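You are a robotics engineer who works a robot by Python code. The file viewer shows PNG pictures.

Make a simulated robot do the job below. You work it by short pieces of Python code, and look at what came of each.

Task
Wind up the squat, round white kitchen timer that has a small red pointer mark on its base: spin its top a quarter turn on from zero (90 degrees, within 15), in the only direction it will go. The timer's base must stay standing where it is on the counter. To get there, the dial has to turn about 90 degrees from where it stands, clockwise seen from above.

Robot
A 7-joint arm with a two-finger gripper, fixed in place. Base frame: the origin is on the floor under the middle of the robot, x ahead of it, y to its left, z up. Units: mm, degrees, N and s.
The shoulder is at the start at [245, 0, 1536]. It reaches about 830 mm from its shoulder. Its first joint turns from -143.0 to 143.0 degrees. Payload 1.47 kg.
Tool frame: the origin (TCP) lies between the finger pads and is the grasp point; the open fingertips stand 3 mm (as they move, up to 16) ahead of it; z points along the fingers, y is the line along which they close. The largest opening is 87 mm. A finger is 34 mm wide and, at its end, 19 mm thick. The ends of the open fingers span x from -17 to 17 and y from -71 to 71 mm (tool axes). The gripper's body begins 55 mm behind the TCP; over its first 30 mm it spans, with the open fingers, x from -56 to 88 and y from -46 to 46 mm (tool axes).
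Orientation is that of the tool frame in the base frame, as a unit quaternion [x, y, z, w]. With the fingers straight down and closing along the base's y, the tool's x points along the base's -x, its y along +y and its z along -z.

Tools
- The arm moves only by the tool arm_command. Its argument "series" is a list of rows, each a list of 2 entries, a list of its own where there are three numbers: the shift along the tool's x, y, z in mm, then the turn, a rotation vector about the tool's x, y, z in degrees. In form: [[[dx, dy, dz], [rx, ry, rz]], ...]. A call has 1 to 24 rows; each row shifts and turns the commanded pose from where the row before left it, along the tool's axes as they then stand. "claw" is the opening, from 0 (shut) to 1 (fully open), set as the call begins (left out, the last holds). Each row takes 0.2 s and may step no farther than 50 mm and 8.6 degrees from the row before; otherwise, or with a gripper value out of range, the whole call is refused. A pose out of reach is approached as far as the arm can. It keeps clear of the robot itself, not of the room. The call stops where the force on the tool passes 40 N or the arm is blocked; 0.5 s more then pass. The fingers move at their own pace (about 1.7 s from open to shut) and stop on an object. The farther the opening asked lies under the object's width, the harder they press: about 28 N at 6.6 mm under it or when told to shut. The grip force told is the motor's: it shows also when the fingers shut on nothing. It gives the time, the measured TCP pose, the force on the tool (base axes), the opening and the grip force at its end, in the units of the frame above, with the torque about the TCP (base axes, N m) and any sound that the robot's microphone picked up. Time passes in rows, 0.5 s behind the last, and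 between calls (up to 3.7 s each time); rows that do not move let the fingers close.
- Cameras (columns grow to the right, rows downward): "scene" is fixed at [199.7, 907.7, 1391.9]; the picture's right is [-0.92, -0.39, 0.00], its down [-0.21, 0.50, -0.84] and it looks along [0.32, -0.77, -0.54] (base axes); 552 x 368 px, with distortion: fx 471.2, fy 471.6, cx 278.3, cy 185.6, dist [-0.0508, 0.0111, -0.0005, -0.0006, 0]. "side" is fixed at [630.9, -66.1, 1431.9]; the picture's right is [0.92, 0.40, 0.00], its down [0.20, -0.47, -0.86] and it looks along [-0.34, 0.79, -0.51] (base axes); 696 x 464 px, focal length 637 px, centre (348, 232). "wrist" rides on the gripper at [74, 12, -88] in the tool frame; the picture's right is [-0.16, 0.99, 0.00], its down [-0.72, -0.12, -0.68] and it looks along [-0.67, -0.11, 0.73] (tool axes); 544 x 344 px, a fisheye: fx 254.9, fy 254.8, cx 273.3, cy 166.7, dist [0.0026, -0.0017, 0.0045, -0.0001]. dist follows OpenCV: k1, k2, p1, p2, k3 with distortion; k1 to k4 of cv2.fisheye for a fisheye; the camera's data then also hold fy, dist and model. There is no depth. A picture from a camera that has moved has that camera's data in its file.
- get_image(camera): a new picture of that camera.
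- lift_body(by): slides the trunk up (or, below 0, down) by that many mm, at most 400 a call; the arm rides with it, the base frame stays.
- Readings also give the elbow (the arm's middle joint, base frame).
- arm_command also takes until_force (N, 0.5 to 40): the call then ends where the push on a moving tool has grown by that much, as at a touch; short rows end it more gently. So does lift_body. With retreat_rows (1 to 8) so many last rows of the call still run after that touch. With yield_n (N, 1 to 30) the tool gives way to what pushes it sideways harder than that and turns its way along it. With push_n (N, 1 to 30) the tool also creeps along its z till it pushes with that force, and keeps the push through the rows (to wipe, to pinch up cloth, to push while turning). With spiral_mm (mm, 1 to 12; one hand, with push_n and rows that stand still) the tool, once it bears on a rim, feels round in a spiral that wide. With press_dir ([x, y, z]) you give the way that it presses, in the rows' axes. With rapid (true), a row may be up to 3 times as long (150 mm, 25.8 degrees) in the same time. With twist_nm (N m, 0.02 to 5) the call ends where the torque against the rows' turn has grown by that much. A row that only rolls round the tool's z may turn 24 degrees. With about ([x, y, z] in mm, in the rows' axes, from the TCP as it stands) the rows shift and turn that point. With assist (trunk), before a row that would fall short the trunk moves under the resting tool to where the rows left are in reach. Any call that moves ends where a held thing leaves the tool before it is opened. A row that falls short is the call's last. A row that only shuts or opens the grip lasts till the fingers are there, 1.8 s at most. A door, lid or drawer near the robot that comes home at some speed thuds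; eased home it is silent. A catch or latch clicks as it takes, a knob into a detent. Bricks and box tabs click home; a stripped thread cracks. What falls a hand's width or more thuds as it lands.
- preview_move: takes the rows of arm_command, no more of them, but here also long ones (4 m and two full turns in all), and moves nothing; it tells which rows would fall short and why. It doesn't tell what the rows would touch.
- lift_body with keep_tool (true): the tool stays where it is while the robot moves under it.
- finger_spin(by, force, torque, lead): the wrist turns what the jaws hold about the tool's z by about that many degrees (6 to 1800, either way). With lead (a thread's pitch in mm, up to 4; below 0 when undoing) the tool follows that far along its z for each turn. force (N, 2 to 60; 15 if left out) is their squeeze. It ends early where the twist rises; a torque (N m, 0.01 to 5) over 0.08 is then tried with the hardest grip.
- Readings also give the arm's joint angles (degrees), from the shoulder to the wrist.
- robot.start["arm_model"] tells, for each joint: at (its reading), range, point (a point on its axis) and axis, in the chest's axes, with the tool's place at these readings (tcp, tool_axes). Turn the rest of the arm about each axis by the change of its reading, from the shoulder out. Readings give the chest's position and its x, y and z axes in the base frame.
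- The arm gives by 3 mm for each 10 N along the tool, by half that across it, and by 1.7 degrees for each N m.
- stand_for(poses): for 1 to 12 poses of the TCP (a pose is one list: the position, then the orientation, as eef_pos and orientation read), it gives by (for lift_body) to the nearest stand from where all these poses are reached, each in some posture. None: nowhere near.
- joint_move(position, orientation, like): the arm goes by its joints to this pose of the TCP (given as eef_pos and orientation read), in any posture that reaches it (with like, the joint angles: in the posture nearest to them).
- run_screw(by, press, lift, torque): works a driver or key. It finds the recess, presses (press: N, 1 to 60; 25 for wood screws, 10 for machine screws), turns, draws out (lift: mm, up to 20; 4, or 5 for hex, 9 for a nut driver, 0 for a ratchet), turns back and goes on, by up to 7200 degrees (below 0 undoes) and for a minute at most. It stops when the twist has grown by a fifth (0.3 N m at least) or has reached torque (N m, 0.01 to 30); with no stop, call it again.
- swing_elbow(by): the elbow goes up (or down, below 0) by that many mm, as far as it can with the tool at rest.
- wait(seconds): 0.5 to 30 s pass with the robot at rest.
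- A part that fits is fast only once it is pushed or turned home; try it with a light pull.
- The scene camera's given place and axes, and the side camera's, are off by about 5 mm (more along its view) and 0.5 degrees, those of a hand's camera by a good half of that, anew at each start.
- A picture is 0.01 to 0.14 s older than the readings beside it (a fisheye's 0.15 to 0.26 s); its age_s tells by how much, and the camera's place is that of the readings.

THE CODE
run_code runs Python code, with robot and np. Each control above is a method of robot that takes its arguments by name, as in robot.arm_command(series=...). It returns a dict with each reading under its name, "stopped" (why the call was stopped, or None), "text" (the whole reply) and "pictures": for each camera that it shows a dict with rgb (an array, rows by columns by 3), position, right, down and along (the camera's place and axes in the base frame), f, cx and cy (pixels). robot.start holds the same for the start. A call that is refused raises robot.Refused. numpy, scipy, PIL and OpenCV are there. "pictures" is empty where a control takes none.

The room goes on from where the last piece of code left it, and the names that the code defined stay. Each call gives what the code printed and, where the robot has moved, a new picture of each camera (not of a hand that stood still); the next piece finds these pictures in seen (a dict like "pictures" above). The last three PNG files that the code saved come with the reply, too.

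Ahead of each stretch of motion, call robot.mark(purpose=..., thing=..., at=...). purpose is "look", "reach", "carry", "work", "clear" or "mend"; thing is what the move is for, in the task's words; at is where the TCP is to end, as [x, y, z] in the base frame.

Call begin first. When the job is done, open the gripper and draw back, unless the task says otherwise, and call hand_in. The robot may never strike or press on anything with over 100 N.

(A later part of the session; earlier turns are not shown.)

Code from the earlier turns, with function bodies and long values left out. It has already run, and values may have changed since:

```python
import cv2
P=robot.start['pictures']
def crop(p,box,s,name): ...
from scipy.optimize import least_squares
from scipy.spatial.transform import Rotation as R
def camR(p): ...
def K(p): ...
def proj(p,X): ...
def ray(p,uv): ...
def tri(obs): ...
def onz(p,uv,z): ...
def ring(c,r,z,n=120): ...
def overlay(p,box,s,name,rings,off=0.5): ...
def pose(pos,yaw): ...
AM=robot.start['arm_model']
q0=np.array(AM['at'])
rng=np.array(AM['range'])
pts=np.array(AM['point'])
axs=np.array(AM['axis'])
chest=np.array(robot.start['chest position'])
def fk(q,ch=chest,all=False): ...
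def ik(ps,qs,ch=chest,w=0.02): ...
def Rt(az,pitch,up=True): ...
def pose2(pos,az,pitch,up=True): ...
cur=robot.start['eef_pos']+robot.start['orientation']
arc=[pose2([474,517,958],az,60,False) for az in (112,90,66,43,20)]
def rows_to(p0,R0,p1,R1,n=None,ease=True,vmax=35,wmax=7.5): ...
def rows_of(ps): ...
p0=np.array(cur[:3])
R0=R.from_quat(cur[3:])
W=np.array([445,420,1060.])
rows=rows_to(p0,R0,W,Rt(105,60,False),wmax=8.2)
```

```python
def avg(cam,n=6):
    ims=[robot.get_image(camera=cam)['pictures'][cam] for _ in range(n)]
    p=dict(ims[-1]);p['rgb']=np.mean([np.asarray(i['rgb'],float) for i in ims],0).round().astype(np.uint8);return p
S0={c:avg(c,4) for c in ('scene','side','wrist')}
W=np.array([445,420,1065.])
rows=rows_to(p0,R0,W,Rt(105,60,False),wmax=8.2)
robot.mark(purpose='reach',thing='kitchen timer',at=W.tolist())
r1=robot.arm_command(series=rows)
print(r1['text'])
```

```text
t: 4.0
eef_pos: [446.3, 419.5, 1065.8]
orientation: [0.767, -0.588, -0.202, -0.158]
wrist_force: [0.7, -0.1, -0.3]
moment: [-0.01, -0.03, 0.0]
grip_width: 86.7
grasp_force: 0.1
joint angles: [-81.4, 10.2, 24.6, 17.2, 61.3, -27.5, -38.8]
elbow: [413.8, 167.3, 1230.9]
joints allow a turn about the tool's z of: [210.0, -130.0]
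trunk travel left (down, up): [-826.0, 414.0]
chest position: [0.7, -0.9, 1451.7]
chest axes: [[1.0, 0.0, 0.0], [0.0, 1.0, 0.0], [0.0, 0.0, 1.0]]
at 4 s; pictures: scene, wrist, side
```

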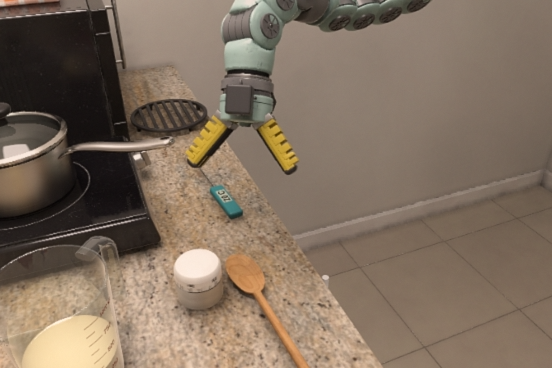

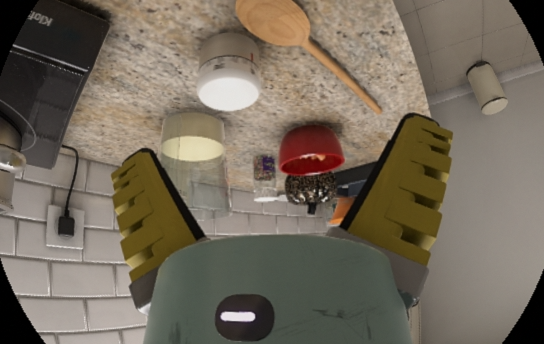

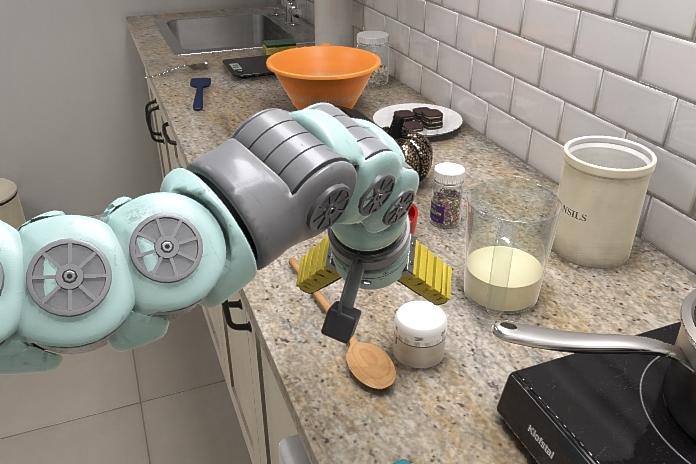

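```python
S1={c:avg(c,4) for c in ('scene','side','wrist')}
robot.mark(purpose='reach',thing='kitchen timer',at=W.tolist())
r2=robot.lift_body(by=-335,keep_tool=True)
print(r2['text'])
```

```text
t: 8.1
eef_pos: [445.4, 419.3, 1065.6]
orientation: [0.766, -0.589, -0.204, -0.157]
wrist_force: [-1.0, -0.8, 0.0]
moment: [0.01, -0.02, 0.02]
grip_width: 86.7
grasp_force: 0.1
joint angles: [-77.0, 18.5, 29.6, 21.2, 71.8, -38.7, -23.1]
elbow: [440.6, 189.6, 1156.0]
out of reach, approached as far as the arm can: row 1
trunk travel left (down, up): [-629.0, 611.0]
chest position: [0.3, -0.7, 1253.0]
chest axes: [[1.0, 0.0, 0.0], [0.0, 1.0, 0.0], [0.0, 0.0, 1.0]]
at 8 s; pictures: scene, wrist, side
```

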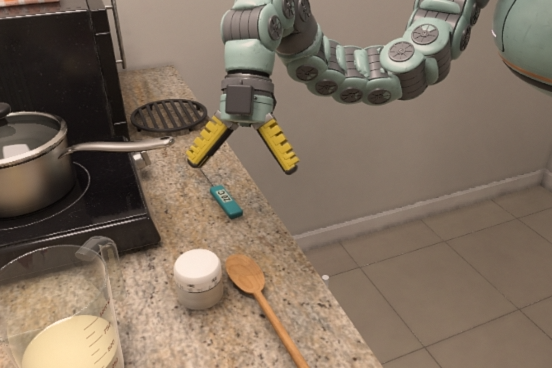

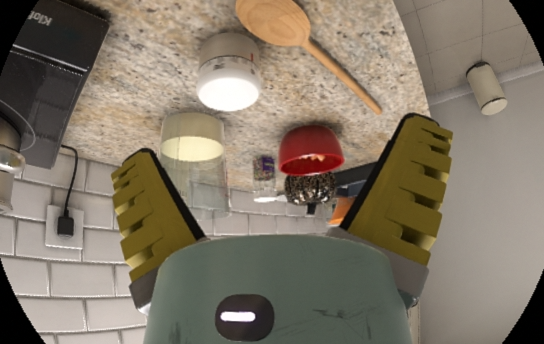

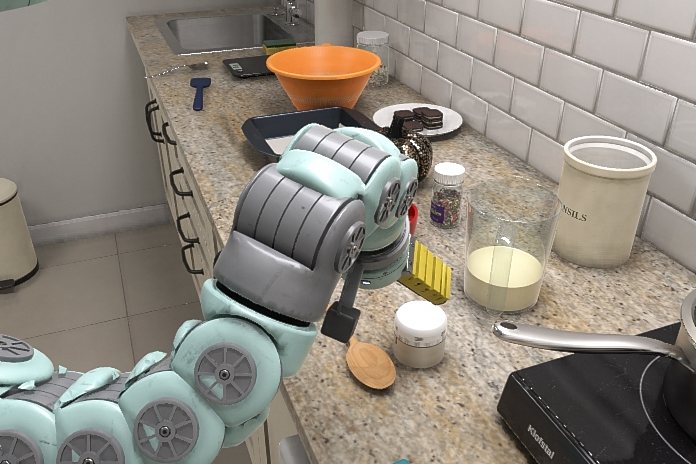

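```python
S2={c:avg(c,4) for c in ('scene','side','wrist')}
nseg=[1,3,2,4,1,3,1]
# zero-pose axes
Rm=R.identity();ax0=[]
for i in range(7):
    a=Rm.inv().apply(axs[i]/nseg[i]);ax0.append(np.round(a));Rm=Rm*R.from_rotvec(ax0[-1]*np.radians(q0[i]*nseg[i]))
    print(np.round(a,3),end=' ')
T0=Rm.inv()*R.from_matrix(np.array(AM['tool_axes']).T);print(T0.as_matrix())
def fk2(q,L,ch):
    p=np.array([245,0,85.])+ch;Rm=R.identity();means=[];chain=[]
    for i in range(7):
        pp=[]
        for k in range(nseg[i]):
            d=L[i] if k==0 else L[7+[0,0,1,2,0,3,0][i]]
            p=p+Rm.apply([0,0,-d]);pp.append(p);chain.append(p)
            Rm=Rm*R.from_rotvec(ax0[i]*np.radians(q[i]))
        means.append(np.mean(pp,0))
    return p+Rm.apply([0,0,-L[11]]),Rm*T0,np.array(means),np.array(chain)
def res(L):
    p,T,m,_=fk2(q0,L,np.zeros(3));out=[(m-pts).ravel(),p-AM['tcp']]
    for r in (r1,r2):
        p,T,m,_=fk2(r['joint angles'],L,np.array(r['chest position']));out+=[.3*(p-r['eef_pos']),.3*(m[3]-r['elbow'])]
    return np.concatenate(out)
s=least_squares(res,np.full(12,50.));L=s.x;print(L,np.abs(s.fun).max())
crop(S2['wrist'],(180,20,280,120),9,'a.png')
crop(S1['scene'],(170,60,320,190),6,'b.png')
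```

```text
[ 0.  0. -1.] [-0. -1.  0.] [-1.  0. -0.] [-0. -1.  0.] [-0. -0. -1.] [ 0. -1.  0.] [-0.  0. -1.] [[-1.  0. -0.]
 [ 0.  1. -0.]
 [ 0. -0. -1.]]
[ -0.   85.4   6.    8.7  24.4  52.4  48.8  69.1  68.3  61.7  45.4 122.1] 45.81440032184878
at 8 s; pictures: a.png, b.png
```

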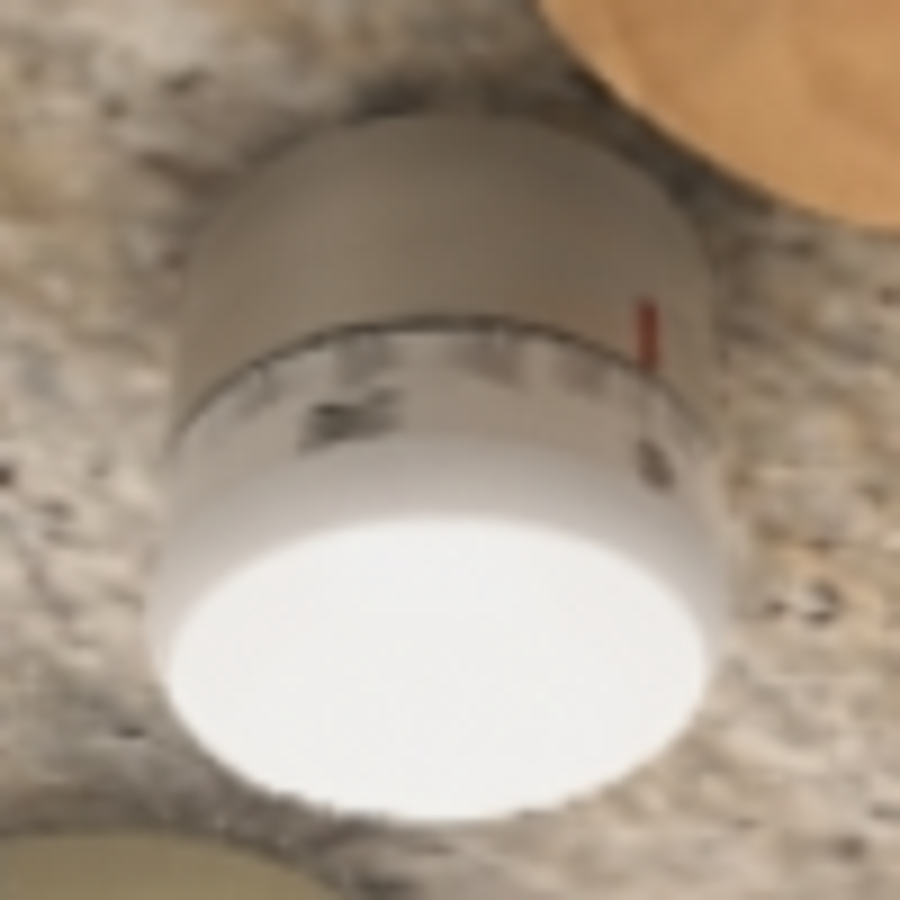

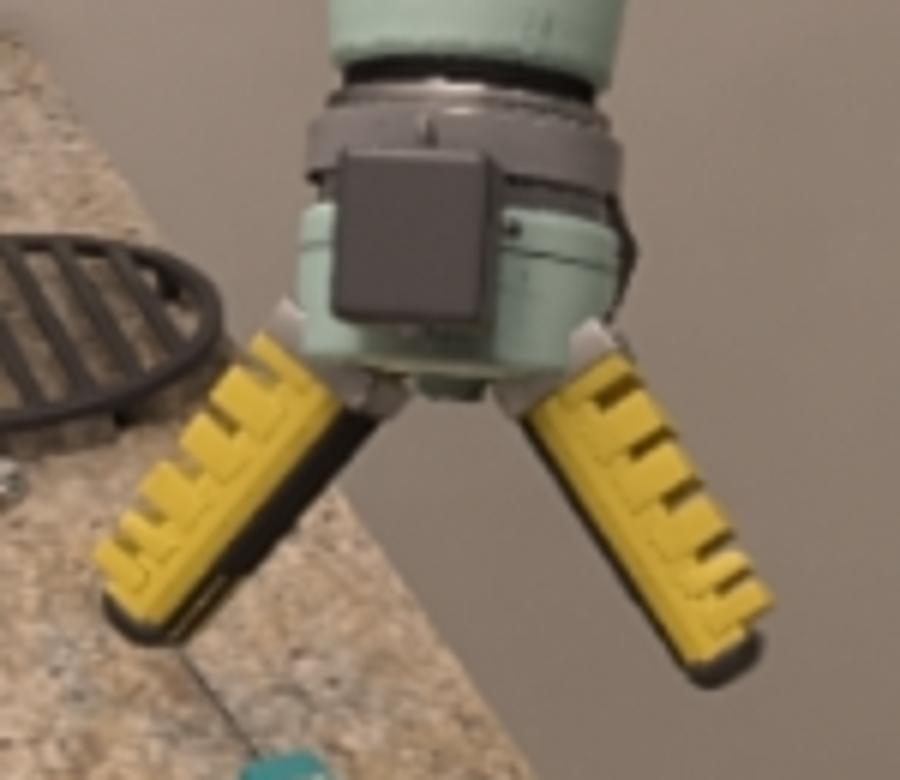

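```python
last=np.cumsum(nseg)-1
def res(L):
    p,T,m,c=fk2(q0,L,np.zeros(3));out=[(c[last]-pts).ravel(),p-AM['tcp']]
    for r in (r1,r2):
        p,T,m,c=fk2(r['joint angles'],L,np.array(r['chest position']));out+=[.3*(p-r['eef_pos']),.3*(c[last][3]-r['elbow'])]
    return np.concatenate(out)
s=least_squares(res,np.full(12,50.));L=s.x;print(L,np.abs(s.fun).max(),s.fun[-12:]/.3)
w0,w2=S0['wrist'],S2['wrist']
def u0(x,y): return (425+x/10-.5,65+y/10-.5)
def u2(x,y): return (180+x/9-.5,20+y/9-.5)
print('red low',tri([(w0,u0(271,245)),(w2,u2(646,300))]))
print('red hi',tri([(w0,u0(315,290)),(w2,u2(650,372))]))
print('zero',tri([(w0,u0(370,338)),(w2,u2(655,467))]))
print('top',tri([(w0,u0(496,523)),(w2,u2(438,668))]))
# inner finger faces, in the tool frame, from the scene camera (plane x=-17)
def toolpt(p,uv,r,x):
    Rr=R.from_quat(r['orientation']);o=Rr.inv().apply(p['position']-np.array(r['eef_pos']));d=Rr.inv().apply(ray(p,uv))
    return o+d*(x-o[0])/d[0]
for n,(x,y) in dict(Rin_root=(520,420),Rin_tip=(692,680),Rtip=(712,686),Rout=(762,610),Lin_root=(352,412),Lin_tip=(165,630),Ltip=(140,641),Lout=(93,557)).items():
    print(n,toolpt(S1['scene'],(170+x/6-.5,60+y/6-.5),r1,-17))
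crop(w2,(90,100,470,300),4,'a.png')
```

```text
[ -0.   84.4  47.1  47.   46.8  48.3  60.   47.2  46.9  47.   46.9 122.4] 0.8523886078916803 [-0.3 -1.2 -0.9 -0.7 -1.2  2.8  0.8 -0.1 -0.5  1.3 -0.7 -2.4]
red low (array([447.6, 490.1, 938.3]), [array([-0.9, -0.6]), array([-0.4,  1.4])])
red hi (array([447.7, 489.4, 949.6]), [array([-1.1, -0.8]), array([-0.5,  1.7])])
zero (array([447.6, 489.9, 961.7]), [array([-1. , -0.8]), array([-0.5,  1.7])])
top (array([469.4, 512.5, 970. ]), [array([-1., -1.]), array([-0.6,  1.7])])
Rin_root [-17.    8.6 -51.3]
Rin_tip [-17.   50.1   2.3]
Rtip [-17.   54.6   3.2]
Rout [-17.   64.2 -13.9]
Lin_root [-17.  -28.7 -50.7]
Lin_tip [-17.  -67.7  -0.1]
Ltip [-17.  -73.3   2.8]
Lout [-17.  -85.2 -15.1]
at 8 s; pictures: a.png
```

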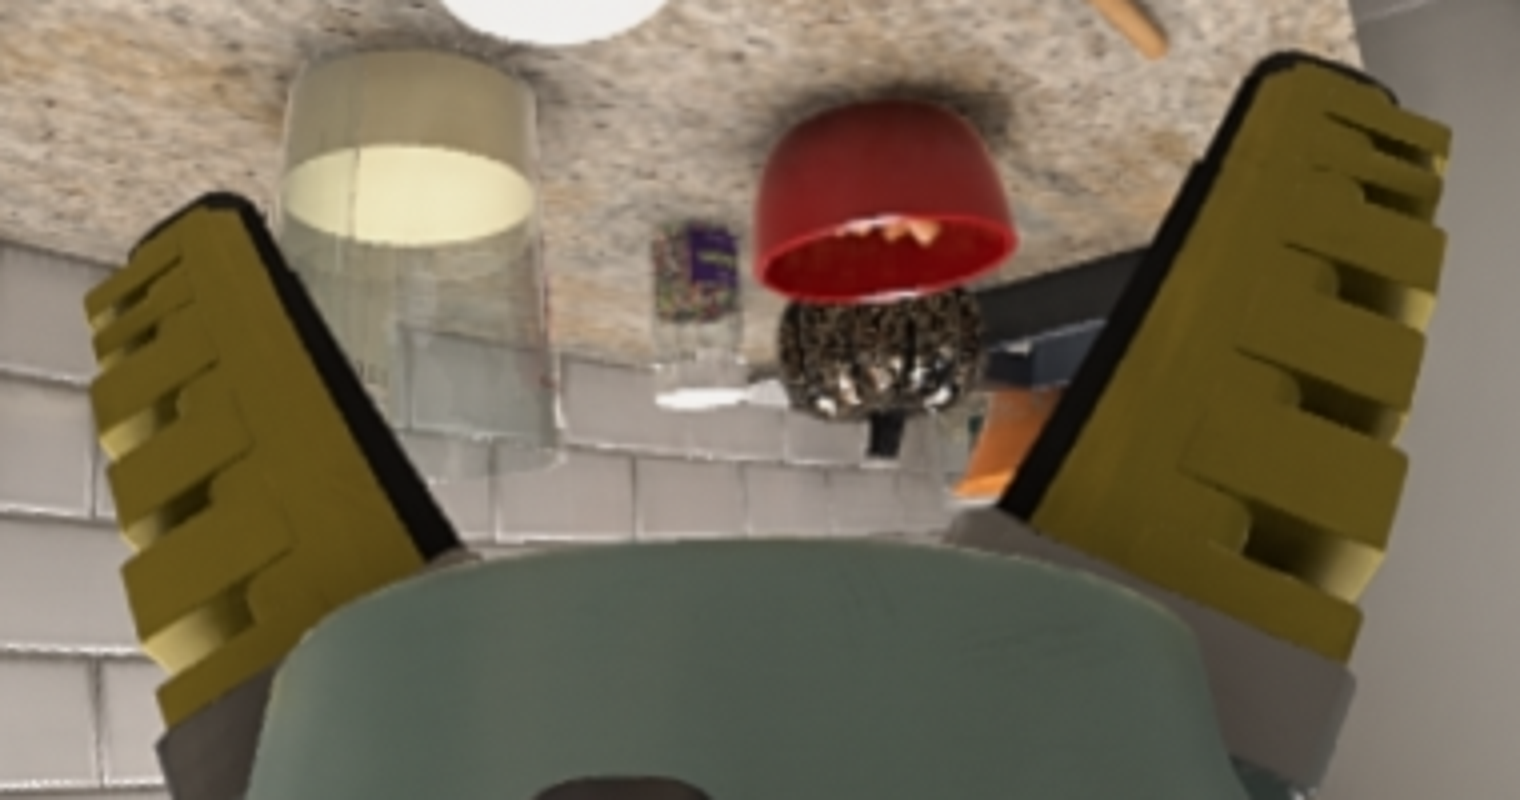

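```python
def fkq(q,ch):
    p=np.array([245,0,85.])+ch;M=np.eye(3);c=[]
    for i in range(7):
        Ri=cv2.Rodrigues(ax0[i]*np.radians(q[i]))[0]
        for k in range(nseg[i]):
            p=p-M[:,2]*(L[i] if k==0 else 47.);c.append(p);M=M@Ri
    return p-M[:,2]*L[11],M@np.diag([-1.,1,-1]),np.array(c)
def ik2(pos,Rg,qs,ch,w=0.02,q3=None):
    G=Rg.as_matrix()
    def f(q):
        p,T,_=fkq(q,ch);return np.r_[p-pos,300*cv2.Rodrigues(G.T@T)[0].ravel()if False else 300*R.from_matrix(G.T@T).as_rotvec(),w*(q-qs),0 if q3 is None else .3*(q[2]-q3)]
    s=least_squares(f,np.clip(qs,rng[:,0]+.01,rng[:,1]-.01),bounds=(rng[:,0],rng[:,1]),max_nfev=60)
    return s.x,np.linalg.norm(s.fun[:6])
C=np.array([470,513,960.])
for dz in (-290,-320,-350):
  for pitch in (60,64):
    q=np.array(r2['joint angles']);ch=chest+[0,0,dz]
    for az in (112,89,66,43,20):
        q,e=ik2(C,Rt(az,pitch,False),q,ch);c=fkq(q,ch)[2]
        print(dz,pitch,az,q,round(e,1),c[9],c[:,2].min().round())
```

```text
-290 60 112 [-71.5  28.   11.2   8.   29.1 -33.3 -53.1] 0.0 [ 423.   282.1 1105. ] 1066.0
-290 60 89 [-80.   24.1  15.7  13.6  27.3 -34.  -24.9] 0.0 [ 397.4  276.7 1075.8] 1046.0
-290 60 66 [-88.9  23.1  18.3  14.8  16.9 -33.7  -0.8] 0.0 [ 365.6  284.2 1070. ] 1039.0
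-290 60 43 [-96.8  24.7  18.3  12.3  -0.8 -32.7  20.3] 0.0 [ 328.4  304.2 1081.6] 1053.0
-290 60 20 [-94.6  29.3  12.1   5.9 -21.8 -30.5  46.1] 0.0 [ 304.8  330.2 1115.1] 1066.0
-290 64 112 [-69.2  29.6   8.3   6.   22.7 -32.8 -53. ] 0.0 [ 419.9  290.6 1121.4] 1070.0
-290 64 89 [-77.9  25.8  12.7  12.   20.5 -34.4 -26. ] 0.0 [ 394.5  287.9 1090.2] 1060.0
-290 64 66 [-86.1  24.9  15.2  13.1  11.3 -34.2  -2.6] 0.0 [ 365.   295.1 1084.3] 1054.0
-290 64 43 [-92.7  26.5  15.3  10.6  -3.6 -32.9  19.4] 0.0 [ 333.4  311.9 1096.4] 1067.0
-290 64 20 [-88.6  30.9   8.9   4.  -20.7 -30.4  47.2] 0.0 [ 317.8  332.8 1131.5] 1070.0
-320 60 112 [-69.9  29.5  10.    7.8  27.5 -34.3 -51.7] 0.0 [ 424.7  283.5 1097.3] 1063.0
-320 60 89 [-78.6  25.7  14.4  13.6  24.9 -35.4 -24.5] 0.0 [ 398.3  281.  1067.4] 1030.0
-320 60 66 [-87.3  24.7  16.8  14.9  13.8 -35.2  -1.7] 0.0 [ 365.4  289.7 1061.2] 1023.0
-320 60 43 [-94.7  26.3  16.5  12.5  -4.2 -34.   18.8] 0.0 [ 328.1  308.9 1072.5] 1036.0
-320 60 20 [-92.7  30.7  10.6   5.8 -23.8 -31.6  45. ] 0.0 [ 305.6  331.7 1106.8] 1066.0
-320 64 112 [-67.1  31.3   6.8   5.5  21.4 -33.5 -51.7] 0.0 [ 422.   290.8 1115.6] 1070.0
-320 64 89 [-75.9  27.3  11.   11.9  18.2 -35.7 -25.5] 0.0 [ 396.   291.  1082.3] 1044.0
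-320 64 66 [-83.9  26.4  13.3  13.1   8.3 -35.6  -3. ] 0.0 [ 365.7  299.4 1075.9] 1036.0
-320 64 43 [-90.2  28.   13.2  10.7  -6.7 -34.3  18.6] 0.0 [ 334.2  315.4 1087.6] 1050.0
-320 64 20 [-86.1  32.5   7.    3.5 -22.  -31.4  47. ] 0.0 [ 319.7  333.  1125. ] 1070.0
-350 60 112 [-67.5  31.3   8.2   7.   25.7 -34.9 -50.6] 0.0 [ 426.7  283.9 1092.7] 1040.0
-350 60 89 [-76.4  27.4  12.5  13.3  22.  -36.5 -24.2] 0.0 [ 399.3  284.9 1060.7] 1014.0
-350 60 66 [-85.   26.4  14.6  14.8   9.9 -36.5  -2.5] 0.0 [ 365.1  295.  1054. ] 1007.0
-350 60 43 [-92.   27.9  14.1  12.3  -8.1 -35.2  17.6] 0.0 [ 328.   313.2 1065.1] 1020.0
-350 60 20 [-89.6  32.4   8.3   5.2 -25.8 -32.5  44.8] 0.0 [ 307.6  332.2 1101.5] 1042.0
-350 64 112 [-63.6  33.7   4.3   3.6  20.3 -33.4 -50.7] 0.0 [ 424.7  289.1 1115.8] 1045.0
-350 64 89 [-72.5  29.    8.4  11.4  15.6 -36.6 -24.7] 0.0 [ 398.3  293.3 1076.2] 1029.0
-350 64 66 [-80.4  28.1  10.4  12.9   4.8 -36.8  -3. ] 0.0 [ 367.2  303.  1069.1] 1021.0
-350 64 43 [-86.5  29.6  10.3  10.4  -9.8 -35.4  18.3] 0.0 [ 335.9  318.1 1080.6] 1034.0
-350 64 20 [-80.7  34.7   3.3   1.9 -22.5 -31.7  48.7] 0.0 [ 324.7  331.  1124.4] 1047.0
at 8 s; pictures: none, as the robot has not moved
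```

```python
def now(r): return np.array(r['eef_pos']),R.from_quat(r['orientation'])
P1=np.array([474,496,1025.])
q=np.array(r2['joint angles'])
for dz in (-198,-250,-300):
    q,e=ik2(P1,Rt(112,60,False),q,chest+[0,0,dz]);c=fkq(q,chest+[0,0,dz])[2]
    print(q,round(e,1),'pan',np.linalg.norm(c-[570,393,1069],axis=1).min().round())
rows=rows_to(*now(r2),P1,Rt(112,60,False),n=7)
print(robot.preview_move(series=rows)['text'])
```

```text
[-74.5  25.1  15.1  10.3  35.3 -34.  -53.4] 0.0 pan 106.0
[-74.8  27.8  15.1   9.9  32.4 -36.  -52.2] 0.0 pan 106.0
[-73.5  31.2  13.6   8.5  27.6 -37.2 -51.9] 0.0 pan 106.0
every row is in reach
at 8 s; pictures: scene, wrist, side
```

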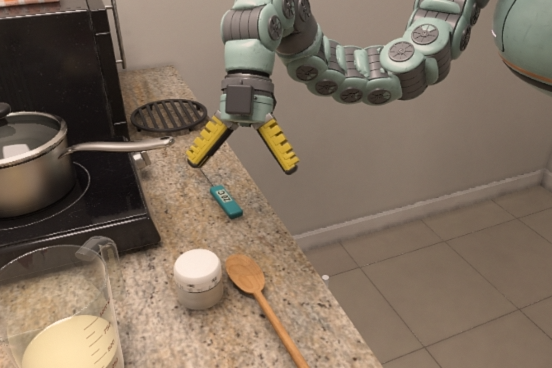

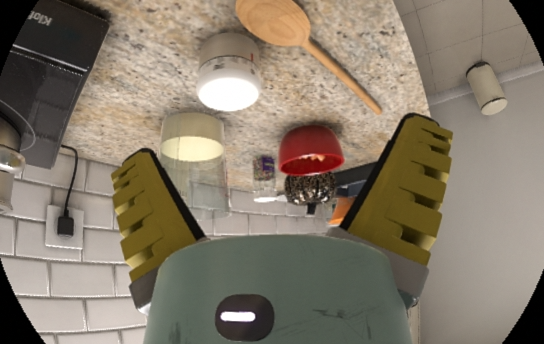

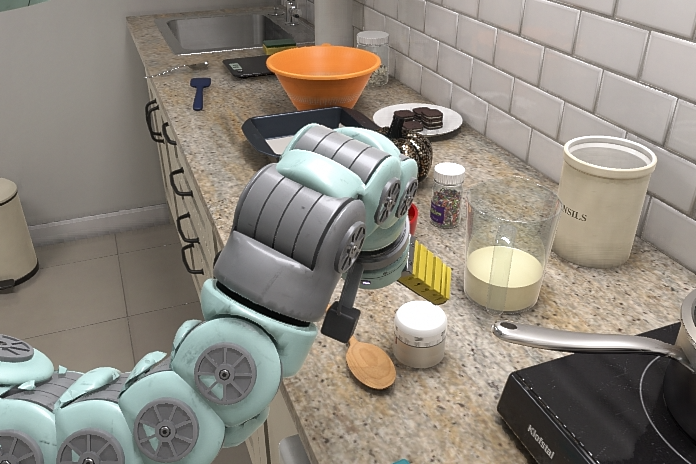

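```python
P1=np.array([474,496,1015.])
rows=rows_to(*now(r2),P1,Rt(112,60,False),n=7)
pv=robot.preview_move(series=rows)['text'];print(pv)
assert 'every row' in pv
robot.mark(purpose='reach',thing='kitchen timer',at=P1.tolist())
r3=robot.arm_command(series=rows);print(r3['text'])
if r3['stopped'] is None:
    r4=robot.lift_body(by=-100,keep_tool=True);print(r4['text'])
```

```text
every row is in reach
t: 10.1
eef_pos: [474.0, 498.4, 1012.8]
orientation: [0.802, -0.539, -0.214, -0.143]
wrist_force: [0.4, -0.3, 1.5]
moment: [0.02, 0.01, -0.01]
grip_width: 86.7
grasp_force: 0.1
joint angles: [-77.9, 25.4, 17.2, 8.8, 35.4, -32.9, -56.6]
elbow: [420.4, 269.3, 1164.9]
joints allow a turn about the tool's z of: [240.0, -120.0]
trunk travel left (down, up): [-629.0, 611.0]
chest position: [0.4, -0.5, 1253.0]
chest axes: [[1.0, 0.0, 0.0001], [0.0, 1.0, 0.0003], [-0.0001, -0.0003, 1.0]]
t: 12.2
eef_pos: [474.4, 498.0, 1013.0]
orientation: [0.801, -0.54, -0.214, -0.144]
wrist_force: [0.5, 0.1, -0.6]
moment: [0.0, -0.01, -0.01]
grip_width: 86.7
grasp_force: 0.0
joint angles: [-77.4, 31.1, 16.2, 7.7, 27.2, -36.3, -54.8]
elbow: [418.2, 280.4, 1145.0]
trunk travel left (down, up): [-529.0, 711.0]
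chest position: [-0.2, -0.2, 1153.5]
chest axes: [[1.0, 0.0, 0.0001], [0.0, 1.0, 0.0], [-0.0001, 0.0, 1.0]]
at 12 s; pictures: scene, wrist, side
```

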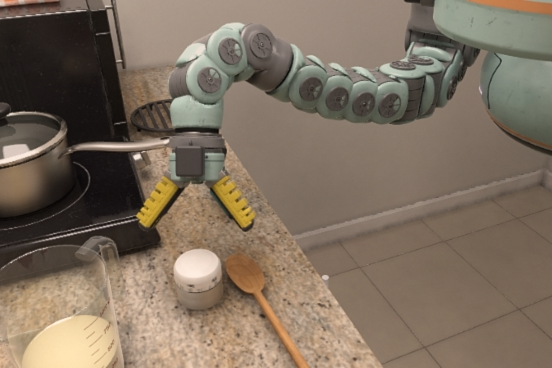

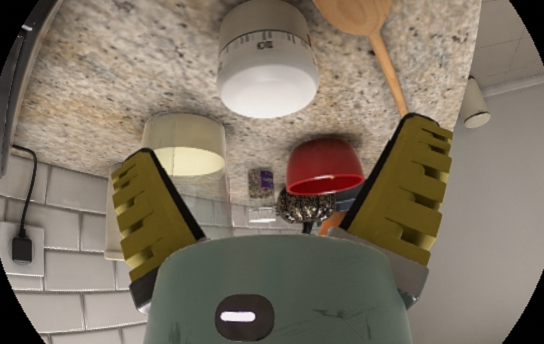

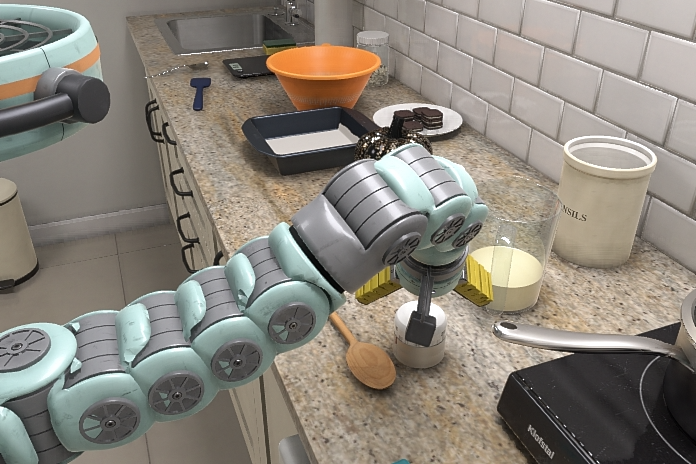

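```python
S4={c:avg(c,6) for c in ('scene','side','wrist')}
crop(S4['wrist'],(205,0,335,130),8,'a.png')
crop(S4['scene'],(125,140,275,320),6,'b.png')
crop(S4['side'],(345,235,505,375),6,'c.png')
```

```text
at 12 s; pictures: a.png, b.png, c.png
```

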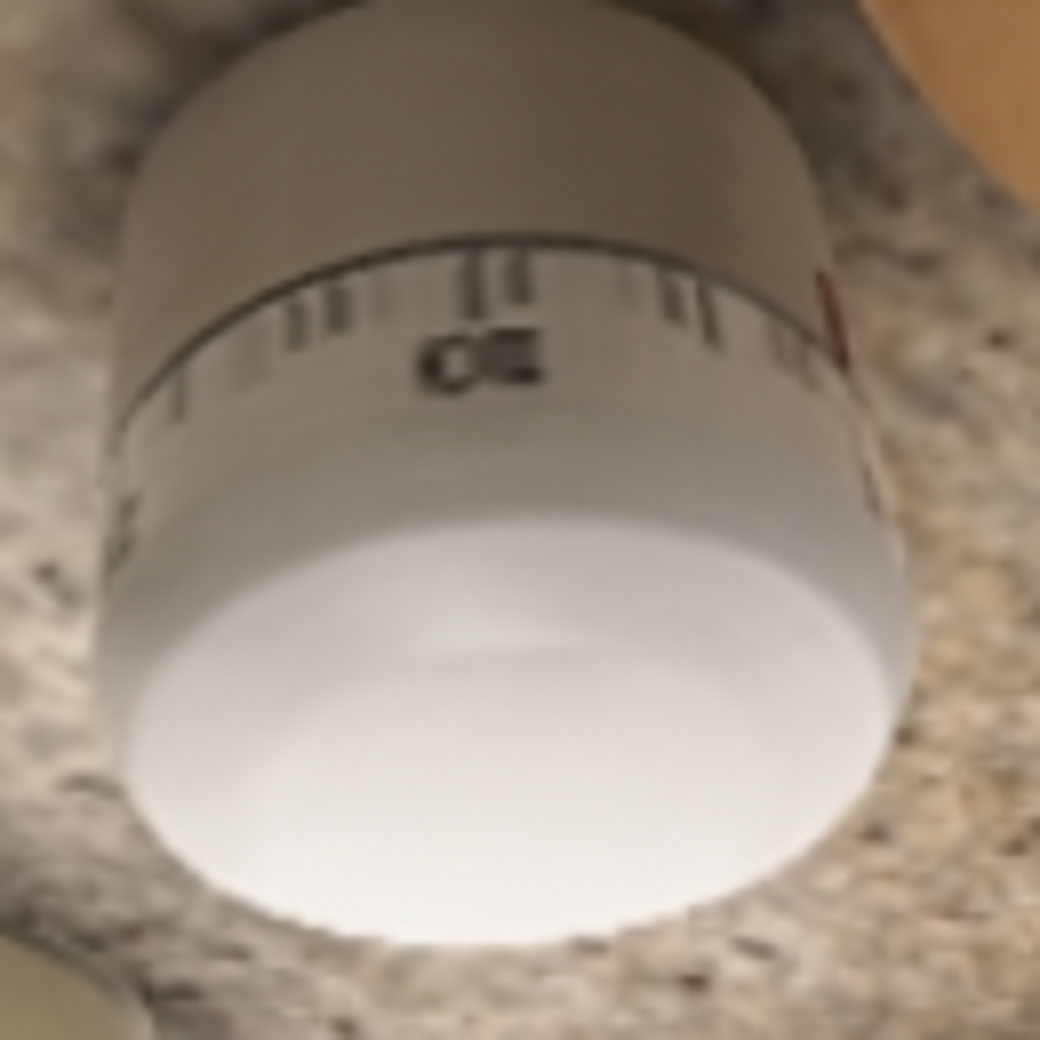

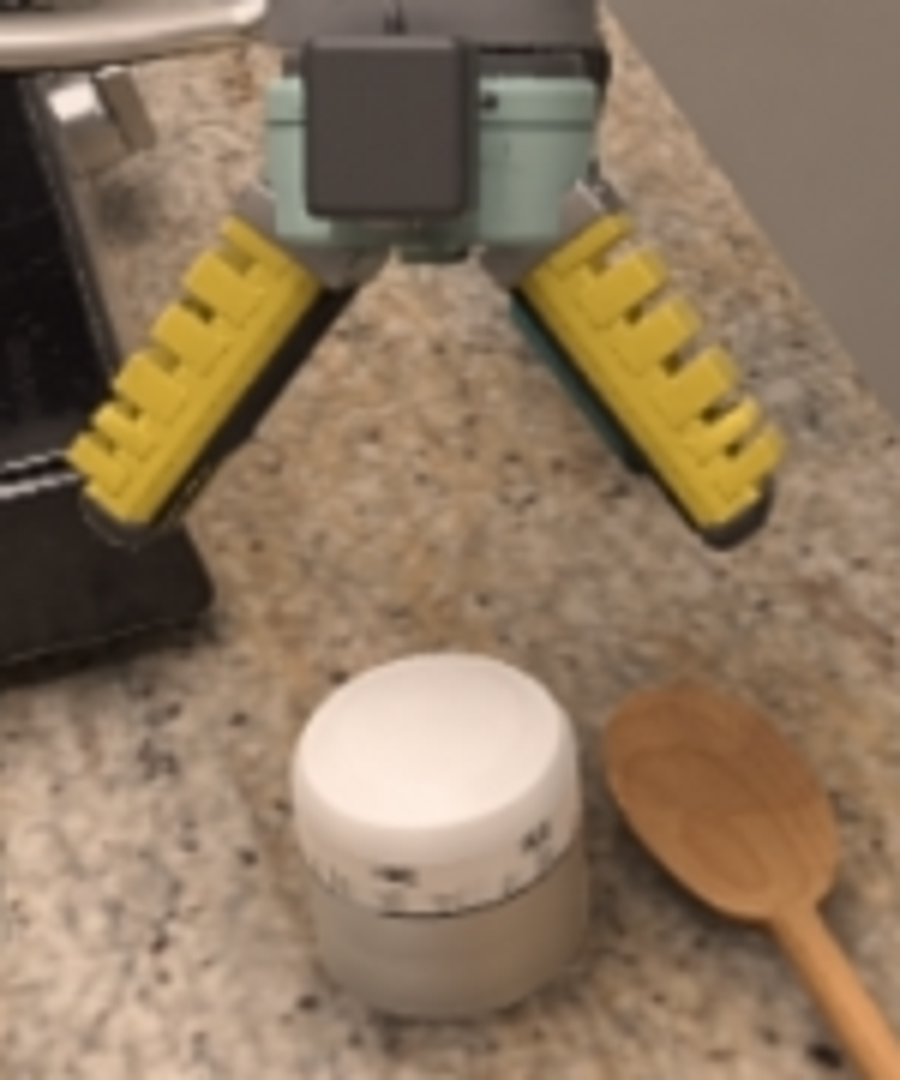

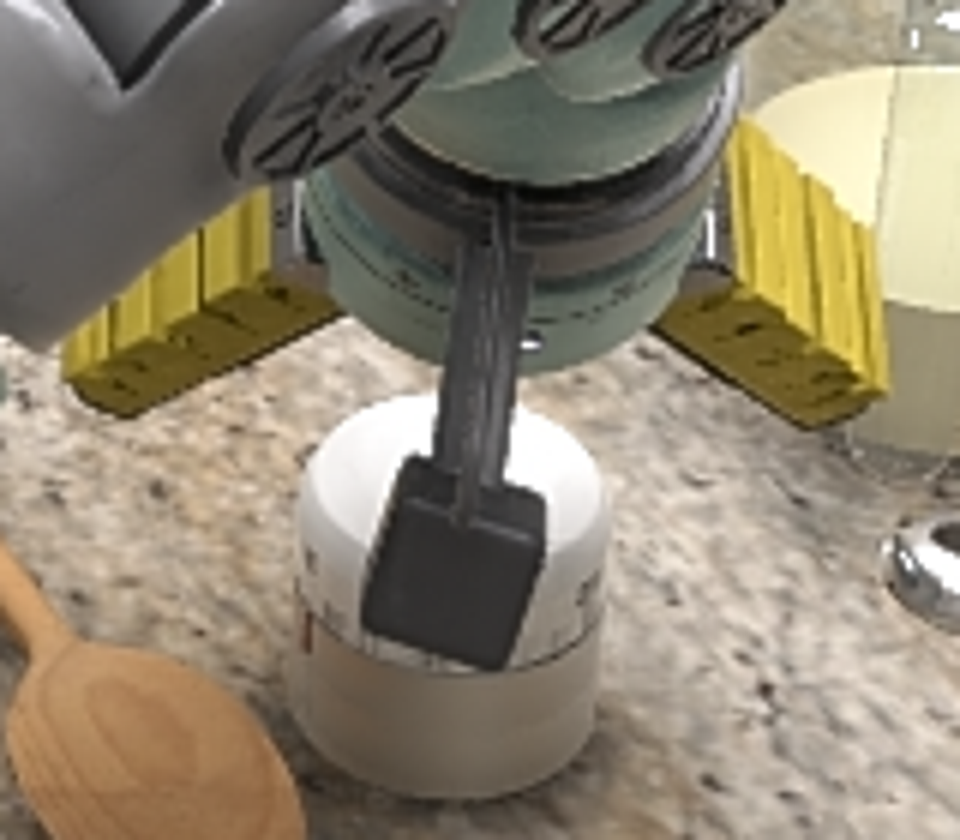

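```python
def U(x0,y0,s,off=.5): return lambda x,y:np.array([x0+x/s-off,y0+y/s-off])
uw=U(90,100,4);us4=U(125,140,6);ud4=U(345,235,6,0);us1=U(170,60,6);us0=U(260,0,6);ud0=U(150,180,4,0);u4=U(205,0,8)
ts=U(160,235,10);td=U(380,290,10,0)
r0=robot.start
# (cam,pic,reading,feature,sx,sy,uv)
F=[('wrist',S4,r4,'C',1,1,uw(1030,520)),('wrist',S4,r4,'A',1,1,uw(1272,72)),('wrist',S4,r4,'B',1,1,uw(1450,128)),
('wrist',S4,r4,'C',1,-1,uw(424,560)),('wrist',S4,r4,'A',1,-1,uw(238,210)),('wrist',S4,r4,'B',1,-1,uw(85,300)),
('scene',S4,r4,'C',-1,1,us4(522,282)),('scene',S4,r4,'A',-1,1,us4(706,528)),('scene',S4,r4,'C',-1,-1,us4(320,286)),('scene',S4,r4,'A',-1,-1,us4(142,524)),('scene',S4,r4,'B',-1,-1,us4(68,458)),
('side',S4,r4,'A',1,1,ud4(125,415)),('side',S4,r4,'B',1,1,ud4(62,372)),('side',S4,r4,'A',1,-1,ud4(808,427)),('side',S4,r4,'B',1,-1,ud4(887,395)),
('scene',S1,r1,'C',-1,1,us1(528,412)),('scene',S1,r1,'A',-1,1,us1(700,668)),('scene',S1,r1,'C',-1,-1,us1(343,402)),('scene',S1,r1,'A',-1,-1,us1(148,622)),('scene',S1,r1,'B',-1,-1,us1(93,557)),
('scene',S0,r0,'B',-1,1,us0(197,715)),('scene',S0,r0,'B',1,1,us0(335,738)),('side',S0,r0,'B',1,-1,ud0(68,725)),('side',S0,r0,'B',-1,-1,ud0(232,773))]
RG=[('wrist',S4,'seam',[u4(*a) for a in [(135,405),(185,350),(270,295),(370,257),(490,238),(600,245),(700,275),(780,315),(840,362)]]),
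('wrist',S4,'top',[u4(*a) for a in [(128,750),(165,660),(260,580),(400,530),(540,515),(700,535),(820,595),(888,700)]]),
('wrist',S2,'seam',[u2(*a) for a in [(185,428),(240,375),(330,335),(440,320),(540,332),(620,360),(700,422)]]),
('wrist',S2,'top',[u2(*a) for a in [(167,680),(210,595),(310,535),(440,517),(570,535),(670,595),(707,670)]]),
('wrist',S0,'seam',[u0(*a) for a in [(250,375),(290,315),(350,265),(440,224)]]),
('wrist',S0,'top',[u0(*a) for a in [(330,610),(370,480),(460,375),(560,337)]]),
('scene',S0,'seam',[ts(*a) for a in [(290,572),(360,577),(450,565),(530,533),(590,480)]]),
('scene',S0,'top',[ts(*a) for a in [(150,320),(220,402),(340,430),(480,398),(570,315),(588,250)]]),
('side',S0,'seam',[td(*a) for a in [(190,490),(280,552),(420,577),(550,555),(630,505)]]),
('side',S0,'top',[td(*a) for a in [(167,245),(240,345),(430,402),(580,372),(657,270)]])]
RED=[('wrist',S4,u4(823,272)),('wrist',S2,u2(646,300)),('wrist',S0,u0(271,245)),('side',S0,td(160,537))]
ci=dict(scene=0,side=6,wrist=12)
def adj(p,cam,x):
    e=x[ci[cam]:ci[cam]+6];M=camR(p);q=dict(p);q['position']=p['position']+e[:3]@M
    M2=R.from_rotvec(np.radians(e[3:])).as_matrix()@M;q['right'],q['down'],q['along']=M2;return q
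def bres(x,split=False):
    cx,cy,rs,zs,rt,zt,ra,rz=x[18:26];ft=dict(A=x[26:29],B=x[29:32],C=x[32:35]);o1=[];o2=[];o3=[]
    for cam,S,r,f,sx,sy,uv in F:
        p,Rr=now(r);o1+=list((proj(adj(S[cam],cam,x),p+Rr.apply(ft[f]*[sx,sy,1]))[0]-uv)/(2 if cam=='wrist' else .7))
    for cam,S,k,uvs in RG:
        q=adj(S[cam],cam,x);rr,z=(rs,zs) if k=='seam' else (rt,zt)
        o2+=[(np.linalg.norm(onz(q,uv,z)[:2]-[cx,cy])-rr)/.7 for uv in uvs]
    for cam,S,uv in RED:
        o3+=list((proj(adj(S[cam],cam,x),[cx+rs*np.cos(np.radians(ra)),cy+rs*np.sin(np.radians(ra)),rz])[0]-uv)/.8)
    pr=np.r_[x[:18]/np.array([4,4,7,.4,.4,.4]*2+[2.5,2.5,4,.25,.25,.25]),(x[29]-17)/1,(x[28]-0.5)/1.5]
    return (o1,o2,o3,pr) if split else np.r_[o1,o2,o3,pr]
x0=np.r_[np.zeros(18),470,513,31,946,28,968,-135,935,17,62,0,17,74,-14,17,20,-52]
sb=least_squares(bres,x0);X=sb.x;sd=np.sqrt(np.diag(np.linalg.inv(sb.jac.T@sb.jac)))
np.set_printoptions(precision=2)
print(X[:18].reshape(3,6));print(X[18:26],sd[18:26]);print(X[26:]);[print(np.round(a,1)) for a in bres(X,True)]
c=X[18:20]
overlay(adj(S4['wrist'],'wrist',X),(205,0,335,130),8,'a.png',[ring(c,X[20],X[21]),ring(c,X[22],X[23]),ring(c,X[20],X[23]-7),ring(c,X[20],X[21]-33)])
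print('jug handle',tri([(adj(P['side'],'side',X),(504,240)),(adj(P['scene'],'scene',X),(105,240)),(adj(P['wrist'],'wrist',X),(524,191))]))
```

```text
[[ 6.36  1.34 -0.61  0.05 -0.31  0.02]
 [-5.05  0.48 -2.37 -0.15 -0.29  0.25]
 [-1.5  -3.58  1.09  0.08  0.16  0.17]]
[ 471.    515.48   31.29  941.37   28.55  965.13 -134.69  930.03] [0.37 0.61 0.42 1.28 0.24 1.2  1.52 1.52]
[ 16.94  61.26   0.01  17.22  74.84 -14.64  18.95  20.97 -51.69]
[-0.7 -0.3  1.3 -0.5 -0.3  1.  -0.3  0.3 -1.7 -1.3  0.8 -0.7  0.   0.8  2.2  0.7  0.6 -0.5 -1.3  0.5  0.9 -0.3  2.3 -1.3 -0.2  1.4 -2.2 -0.9  0.2
 -0.1  0.7  0.1 -0.2 -0.8 -0.5 -0.4  0.4  0.4  0.2 -0.9 -1.2 -0.2 -0.1  0.4  0.4 -0.9 -1.2  1. ]
[ 0.3  0.1 -0.1 -0.1  0.  -0.2 -0.7 -0.4  0.3 -0.  -0.1  0.3  0.1 -0.1 -0.1 -0.5 -0.5 -0.5 -0.2 -0.   0.  -0.3 -0.2  0.1 -0.  -0.2  1.   0.8  0.9
 -0.2 -0.4  0.7  0.6 -0.5  0.2 -0.2 -1.3 -0.4 -0.2 -0.  -0.4  0.   0.9  0.9  0.5 -0.3 -0.2 -0.2 -0.5  0.7 -0.7  0.5 -0.1 -0.4 -0.1  0.8  0.   0.
  0.1  0.2]
[ 0.   0.3  0.1 -0.3  0.1  0.2  0.1  0.4]
[ 1.6  0.3 -0.1  0.1 -0.8  0.1 -1.3  0.1 -0.3 -0.4 -0.7  0.6 -0.6 -1.4  0.3  0.3  0.7  0.7  0.2 -0.3]
jug handle (array([ 540.95,  594.25, 1041.92]), [array([-1.5,  0.2]), array([-1.7, -0.7]), array([-0.3, -0.3])])
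at 12 s; pictures: a.png
```

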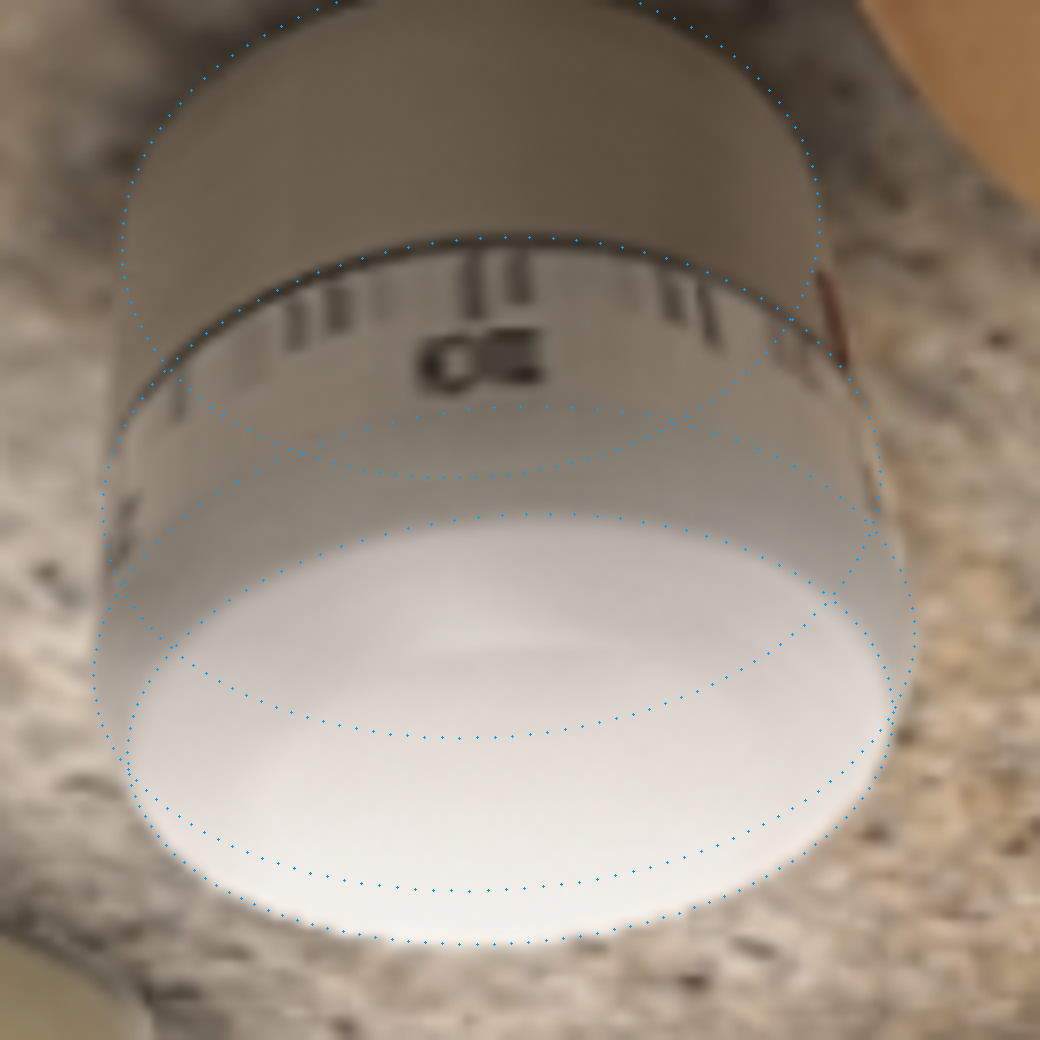

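```python
C=np.array([X[18],X[19],959.])
def hdir(az): return np.array([np.cos(np.radians(az)),np.sin(np.radians(az)),0])
def desc(r):
    M=R.from_quat(r['orientation']).as_matrix();return dict(az=np.degrees(np.arctan2(M[1,1],M[0,1]))%360-90,pitch=np.degrees(np.arcsin(-M[2,2])),roll=np.degrees(np.arcsin(M[2,1])))
print(desc(r4))
G=C-4*hdir(112);print(G)
rows=rows_to(*now(r4),G,Rt(112,60,False),n=7)
arcp=[(C-4*hdir(a),Rt(a,60,False)) for a in np.linspace(112,16,13)]
print(robot.preview_move(series=rows+rows_of(arcp))['text'])
```

```text
{'az': np.float64(112.03427651833763), 'pitch': np.float64(60.100426828070496), 'roll': np.float64(0.0247583880095415)}
[472.5  511.78 959.  ]
every row is in reach
at 12 s; pictures: scene, wrist, side
```

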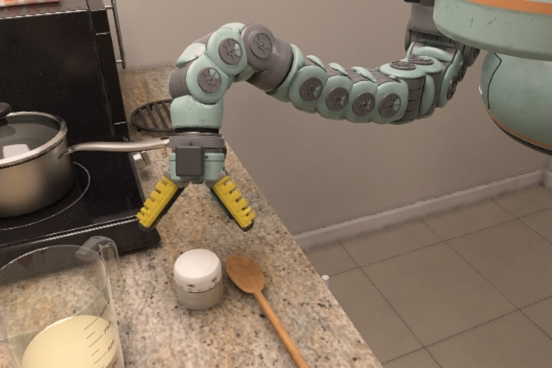

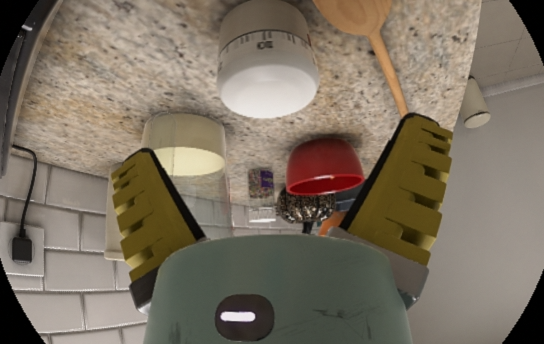

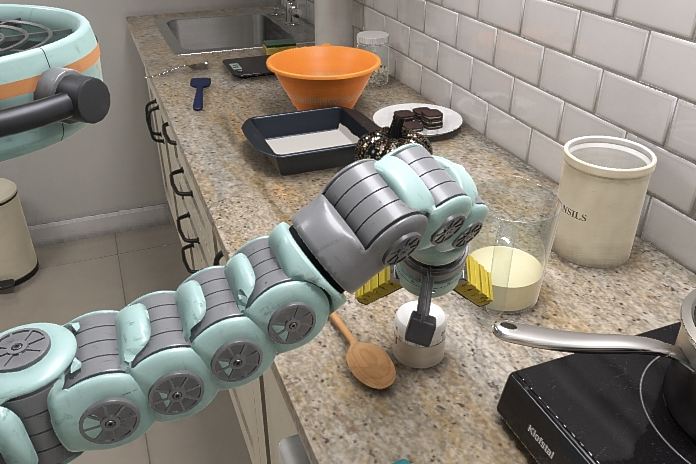

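```python
robot.mark(purpose='reach',thing="kitchen timer's top",at=G.tolist())
r5=robot.arm_command(series=rows,claw=0.82);print(r5['text'],desc(r5))
S5={c:avg(c,4) for c in ('scene','side','wrist')}
crop(S5['wrist'],(130,0,430,260),4,'a.png')
crop(S5['scene'],(135,190,265,320),7,'b.png')
```

```text
t: 13.8
eef_pos: [471.3, 511.4, 959.8]
orientation: [0.801, -0.54, -0.214, -0.144]
wrist_force: [-0.1, -0.1, 0.2]
moment: [0.03, -0.01, 0.01]
grip_width: 72.9
grasp_force: 2.7
joint angles: [-75.7, 29.2, 14.2, 6.6, 28.2, -33.1, -56.3]
elbow: [418.9, 286.0, 1110.2]
joints allow a turn about the tool's z of: [240.0, -120.0]
trunk travel left (down, up): [-529.0, 711.0]
chest position: [-0.2, -0.2, 1153.4]
chest axes: [[1.0, 0.0, 0.0], [0.0, 1.0, 0.0], [0.0, 0.0, 1.0]] {'az': np.float64(112.03427651833763), 'pitch': np.float64(60.100426828070496), 'roll': np.float64(0.0247583880095415)}
at 14 s; pictures: scene, wrist, side, a.png, b.png
```

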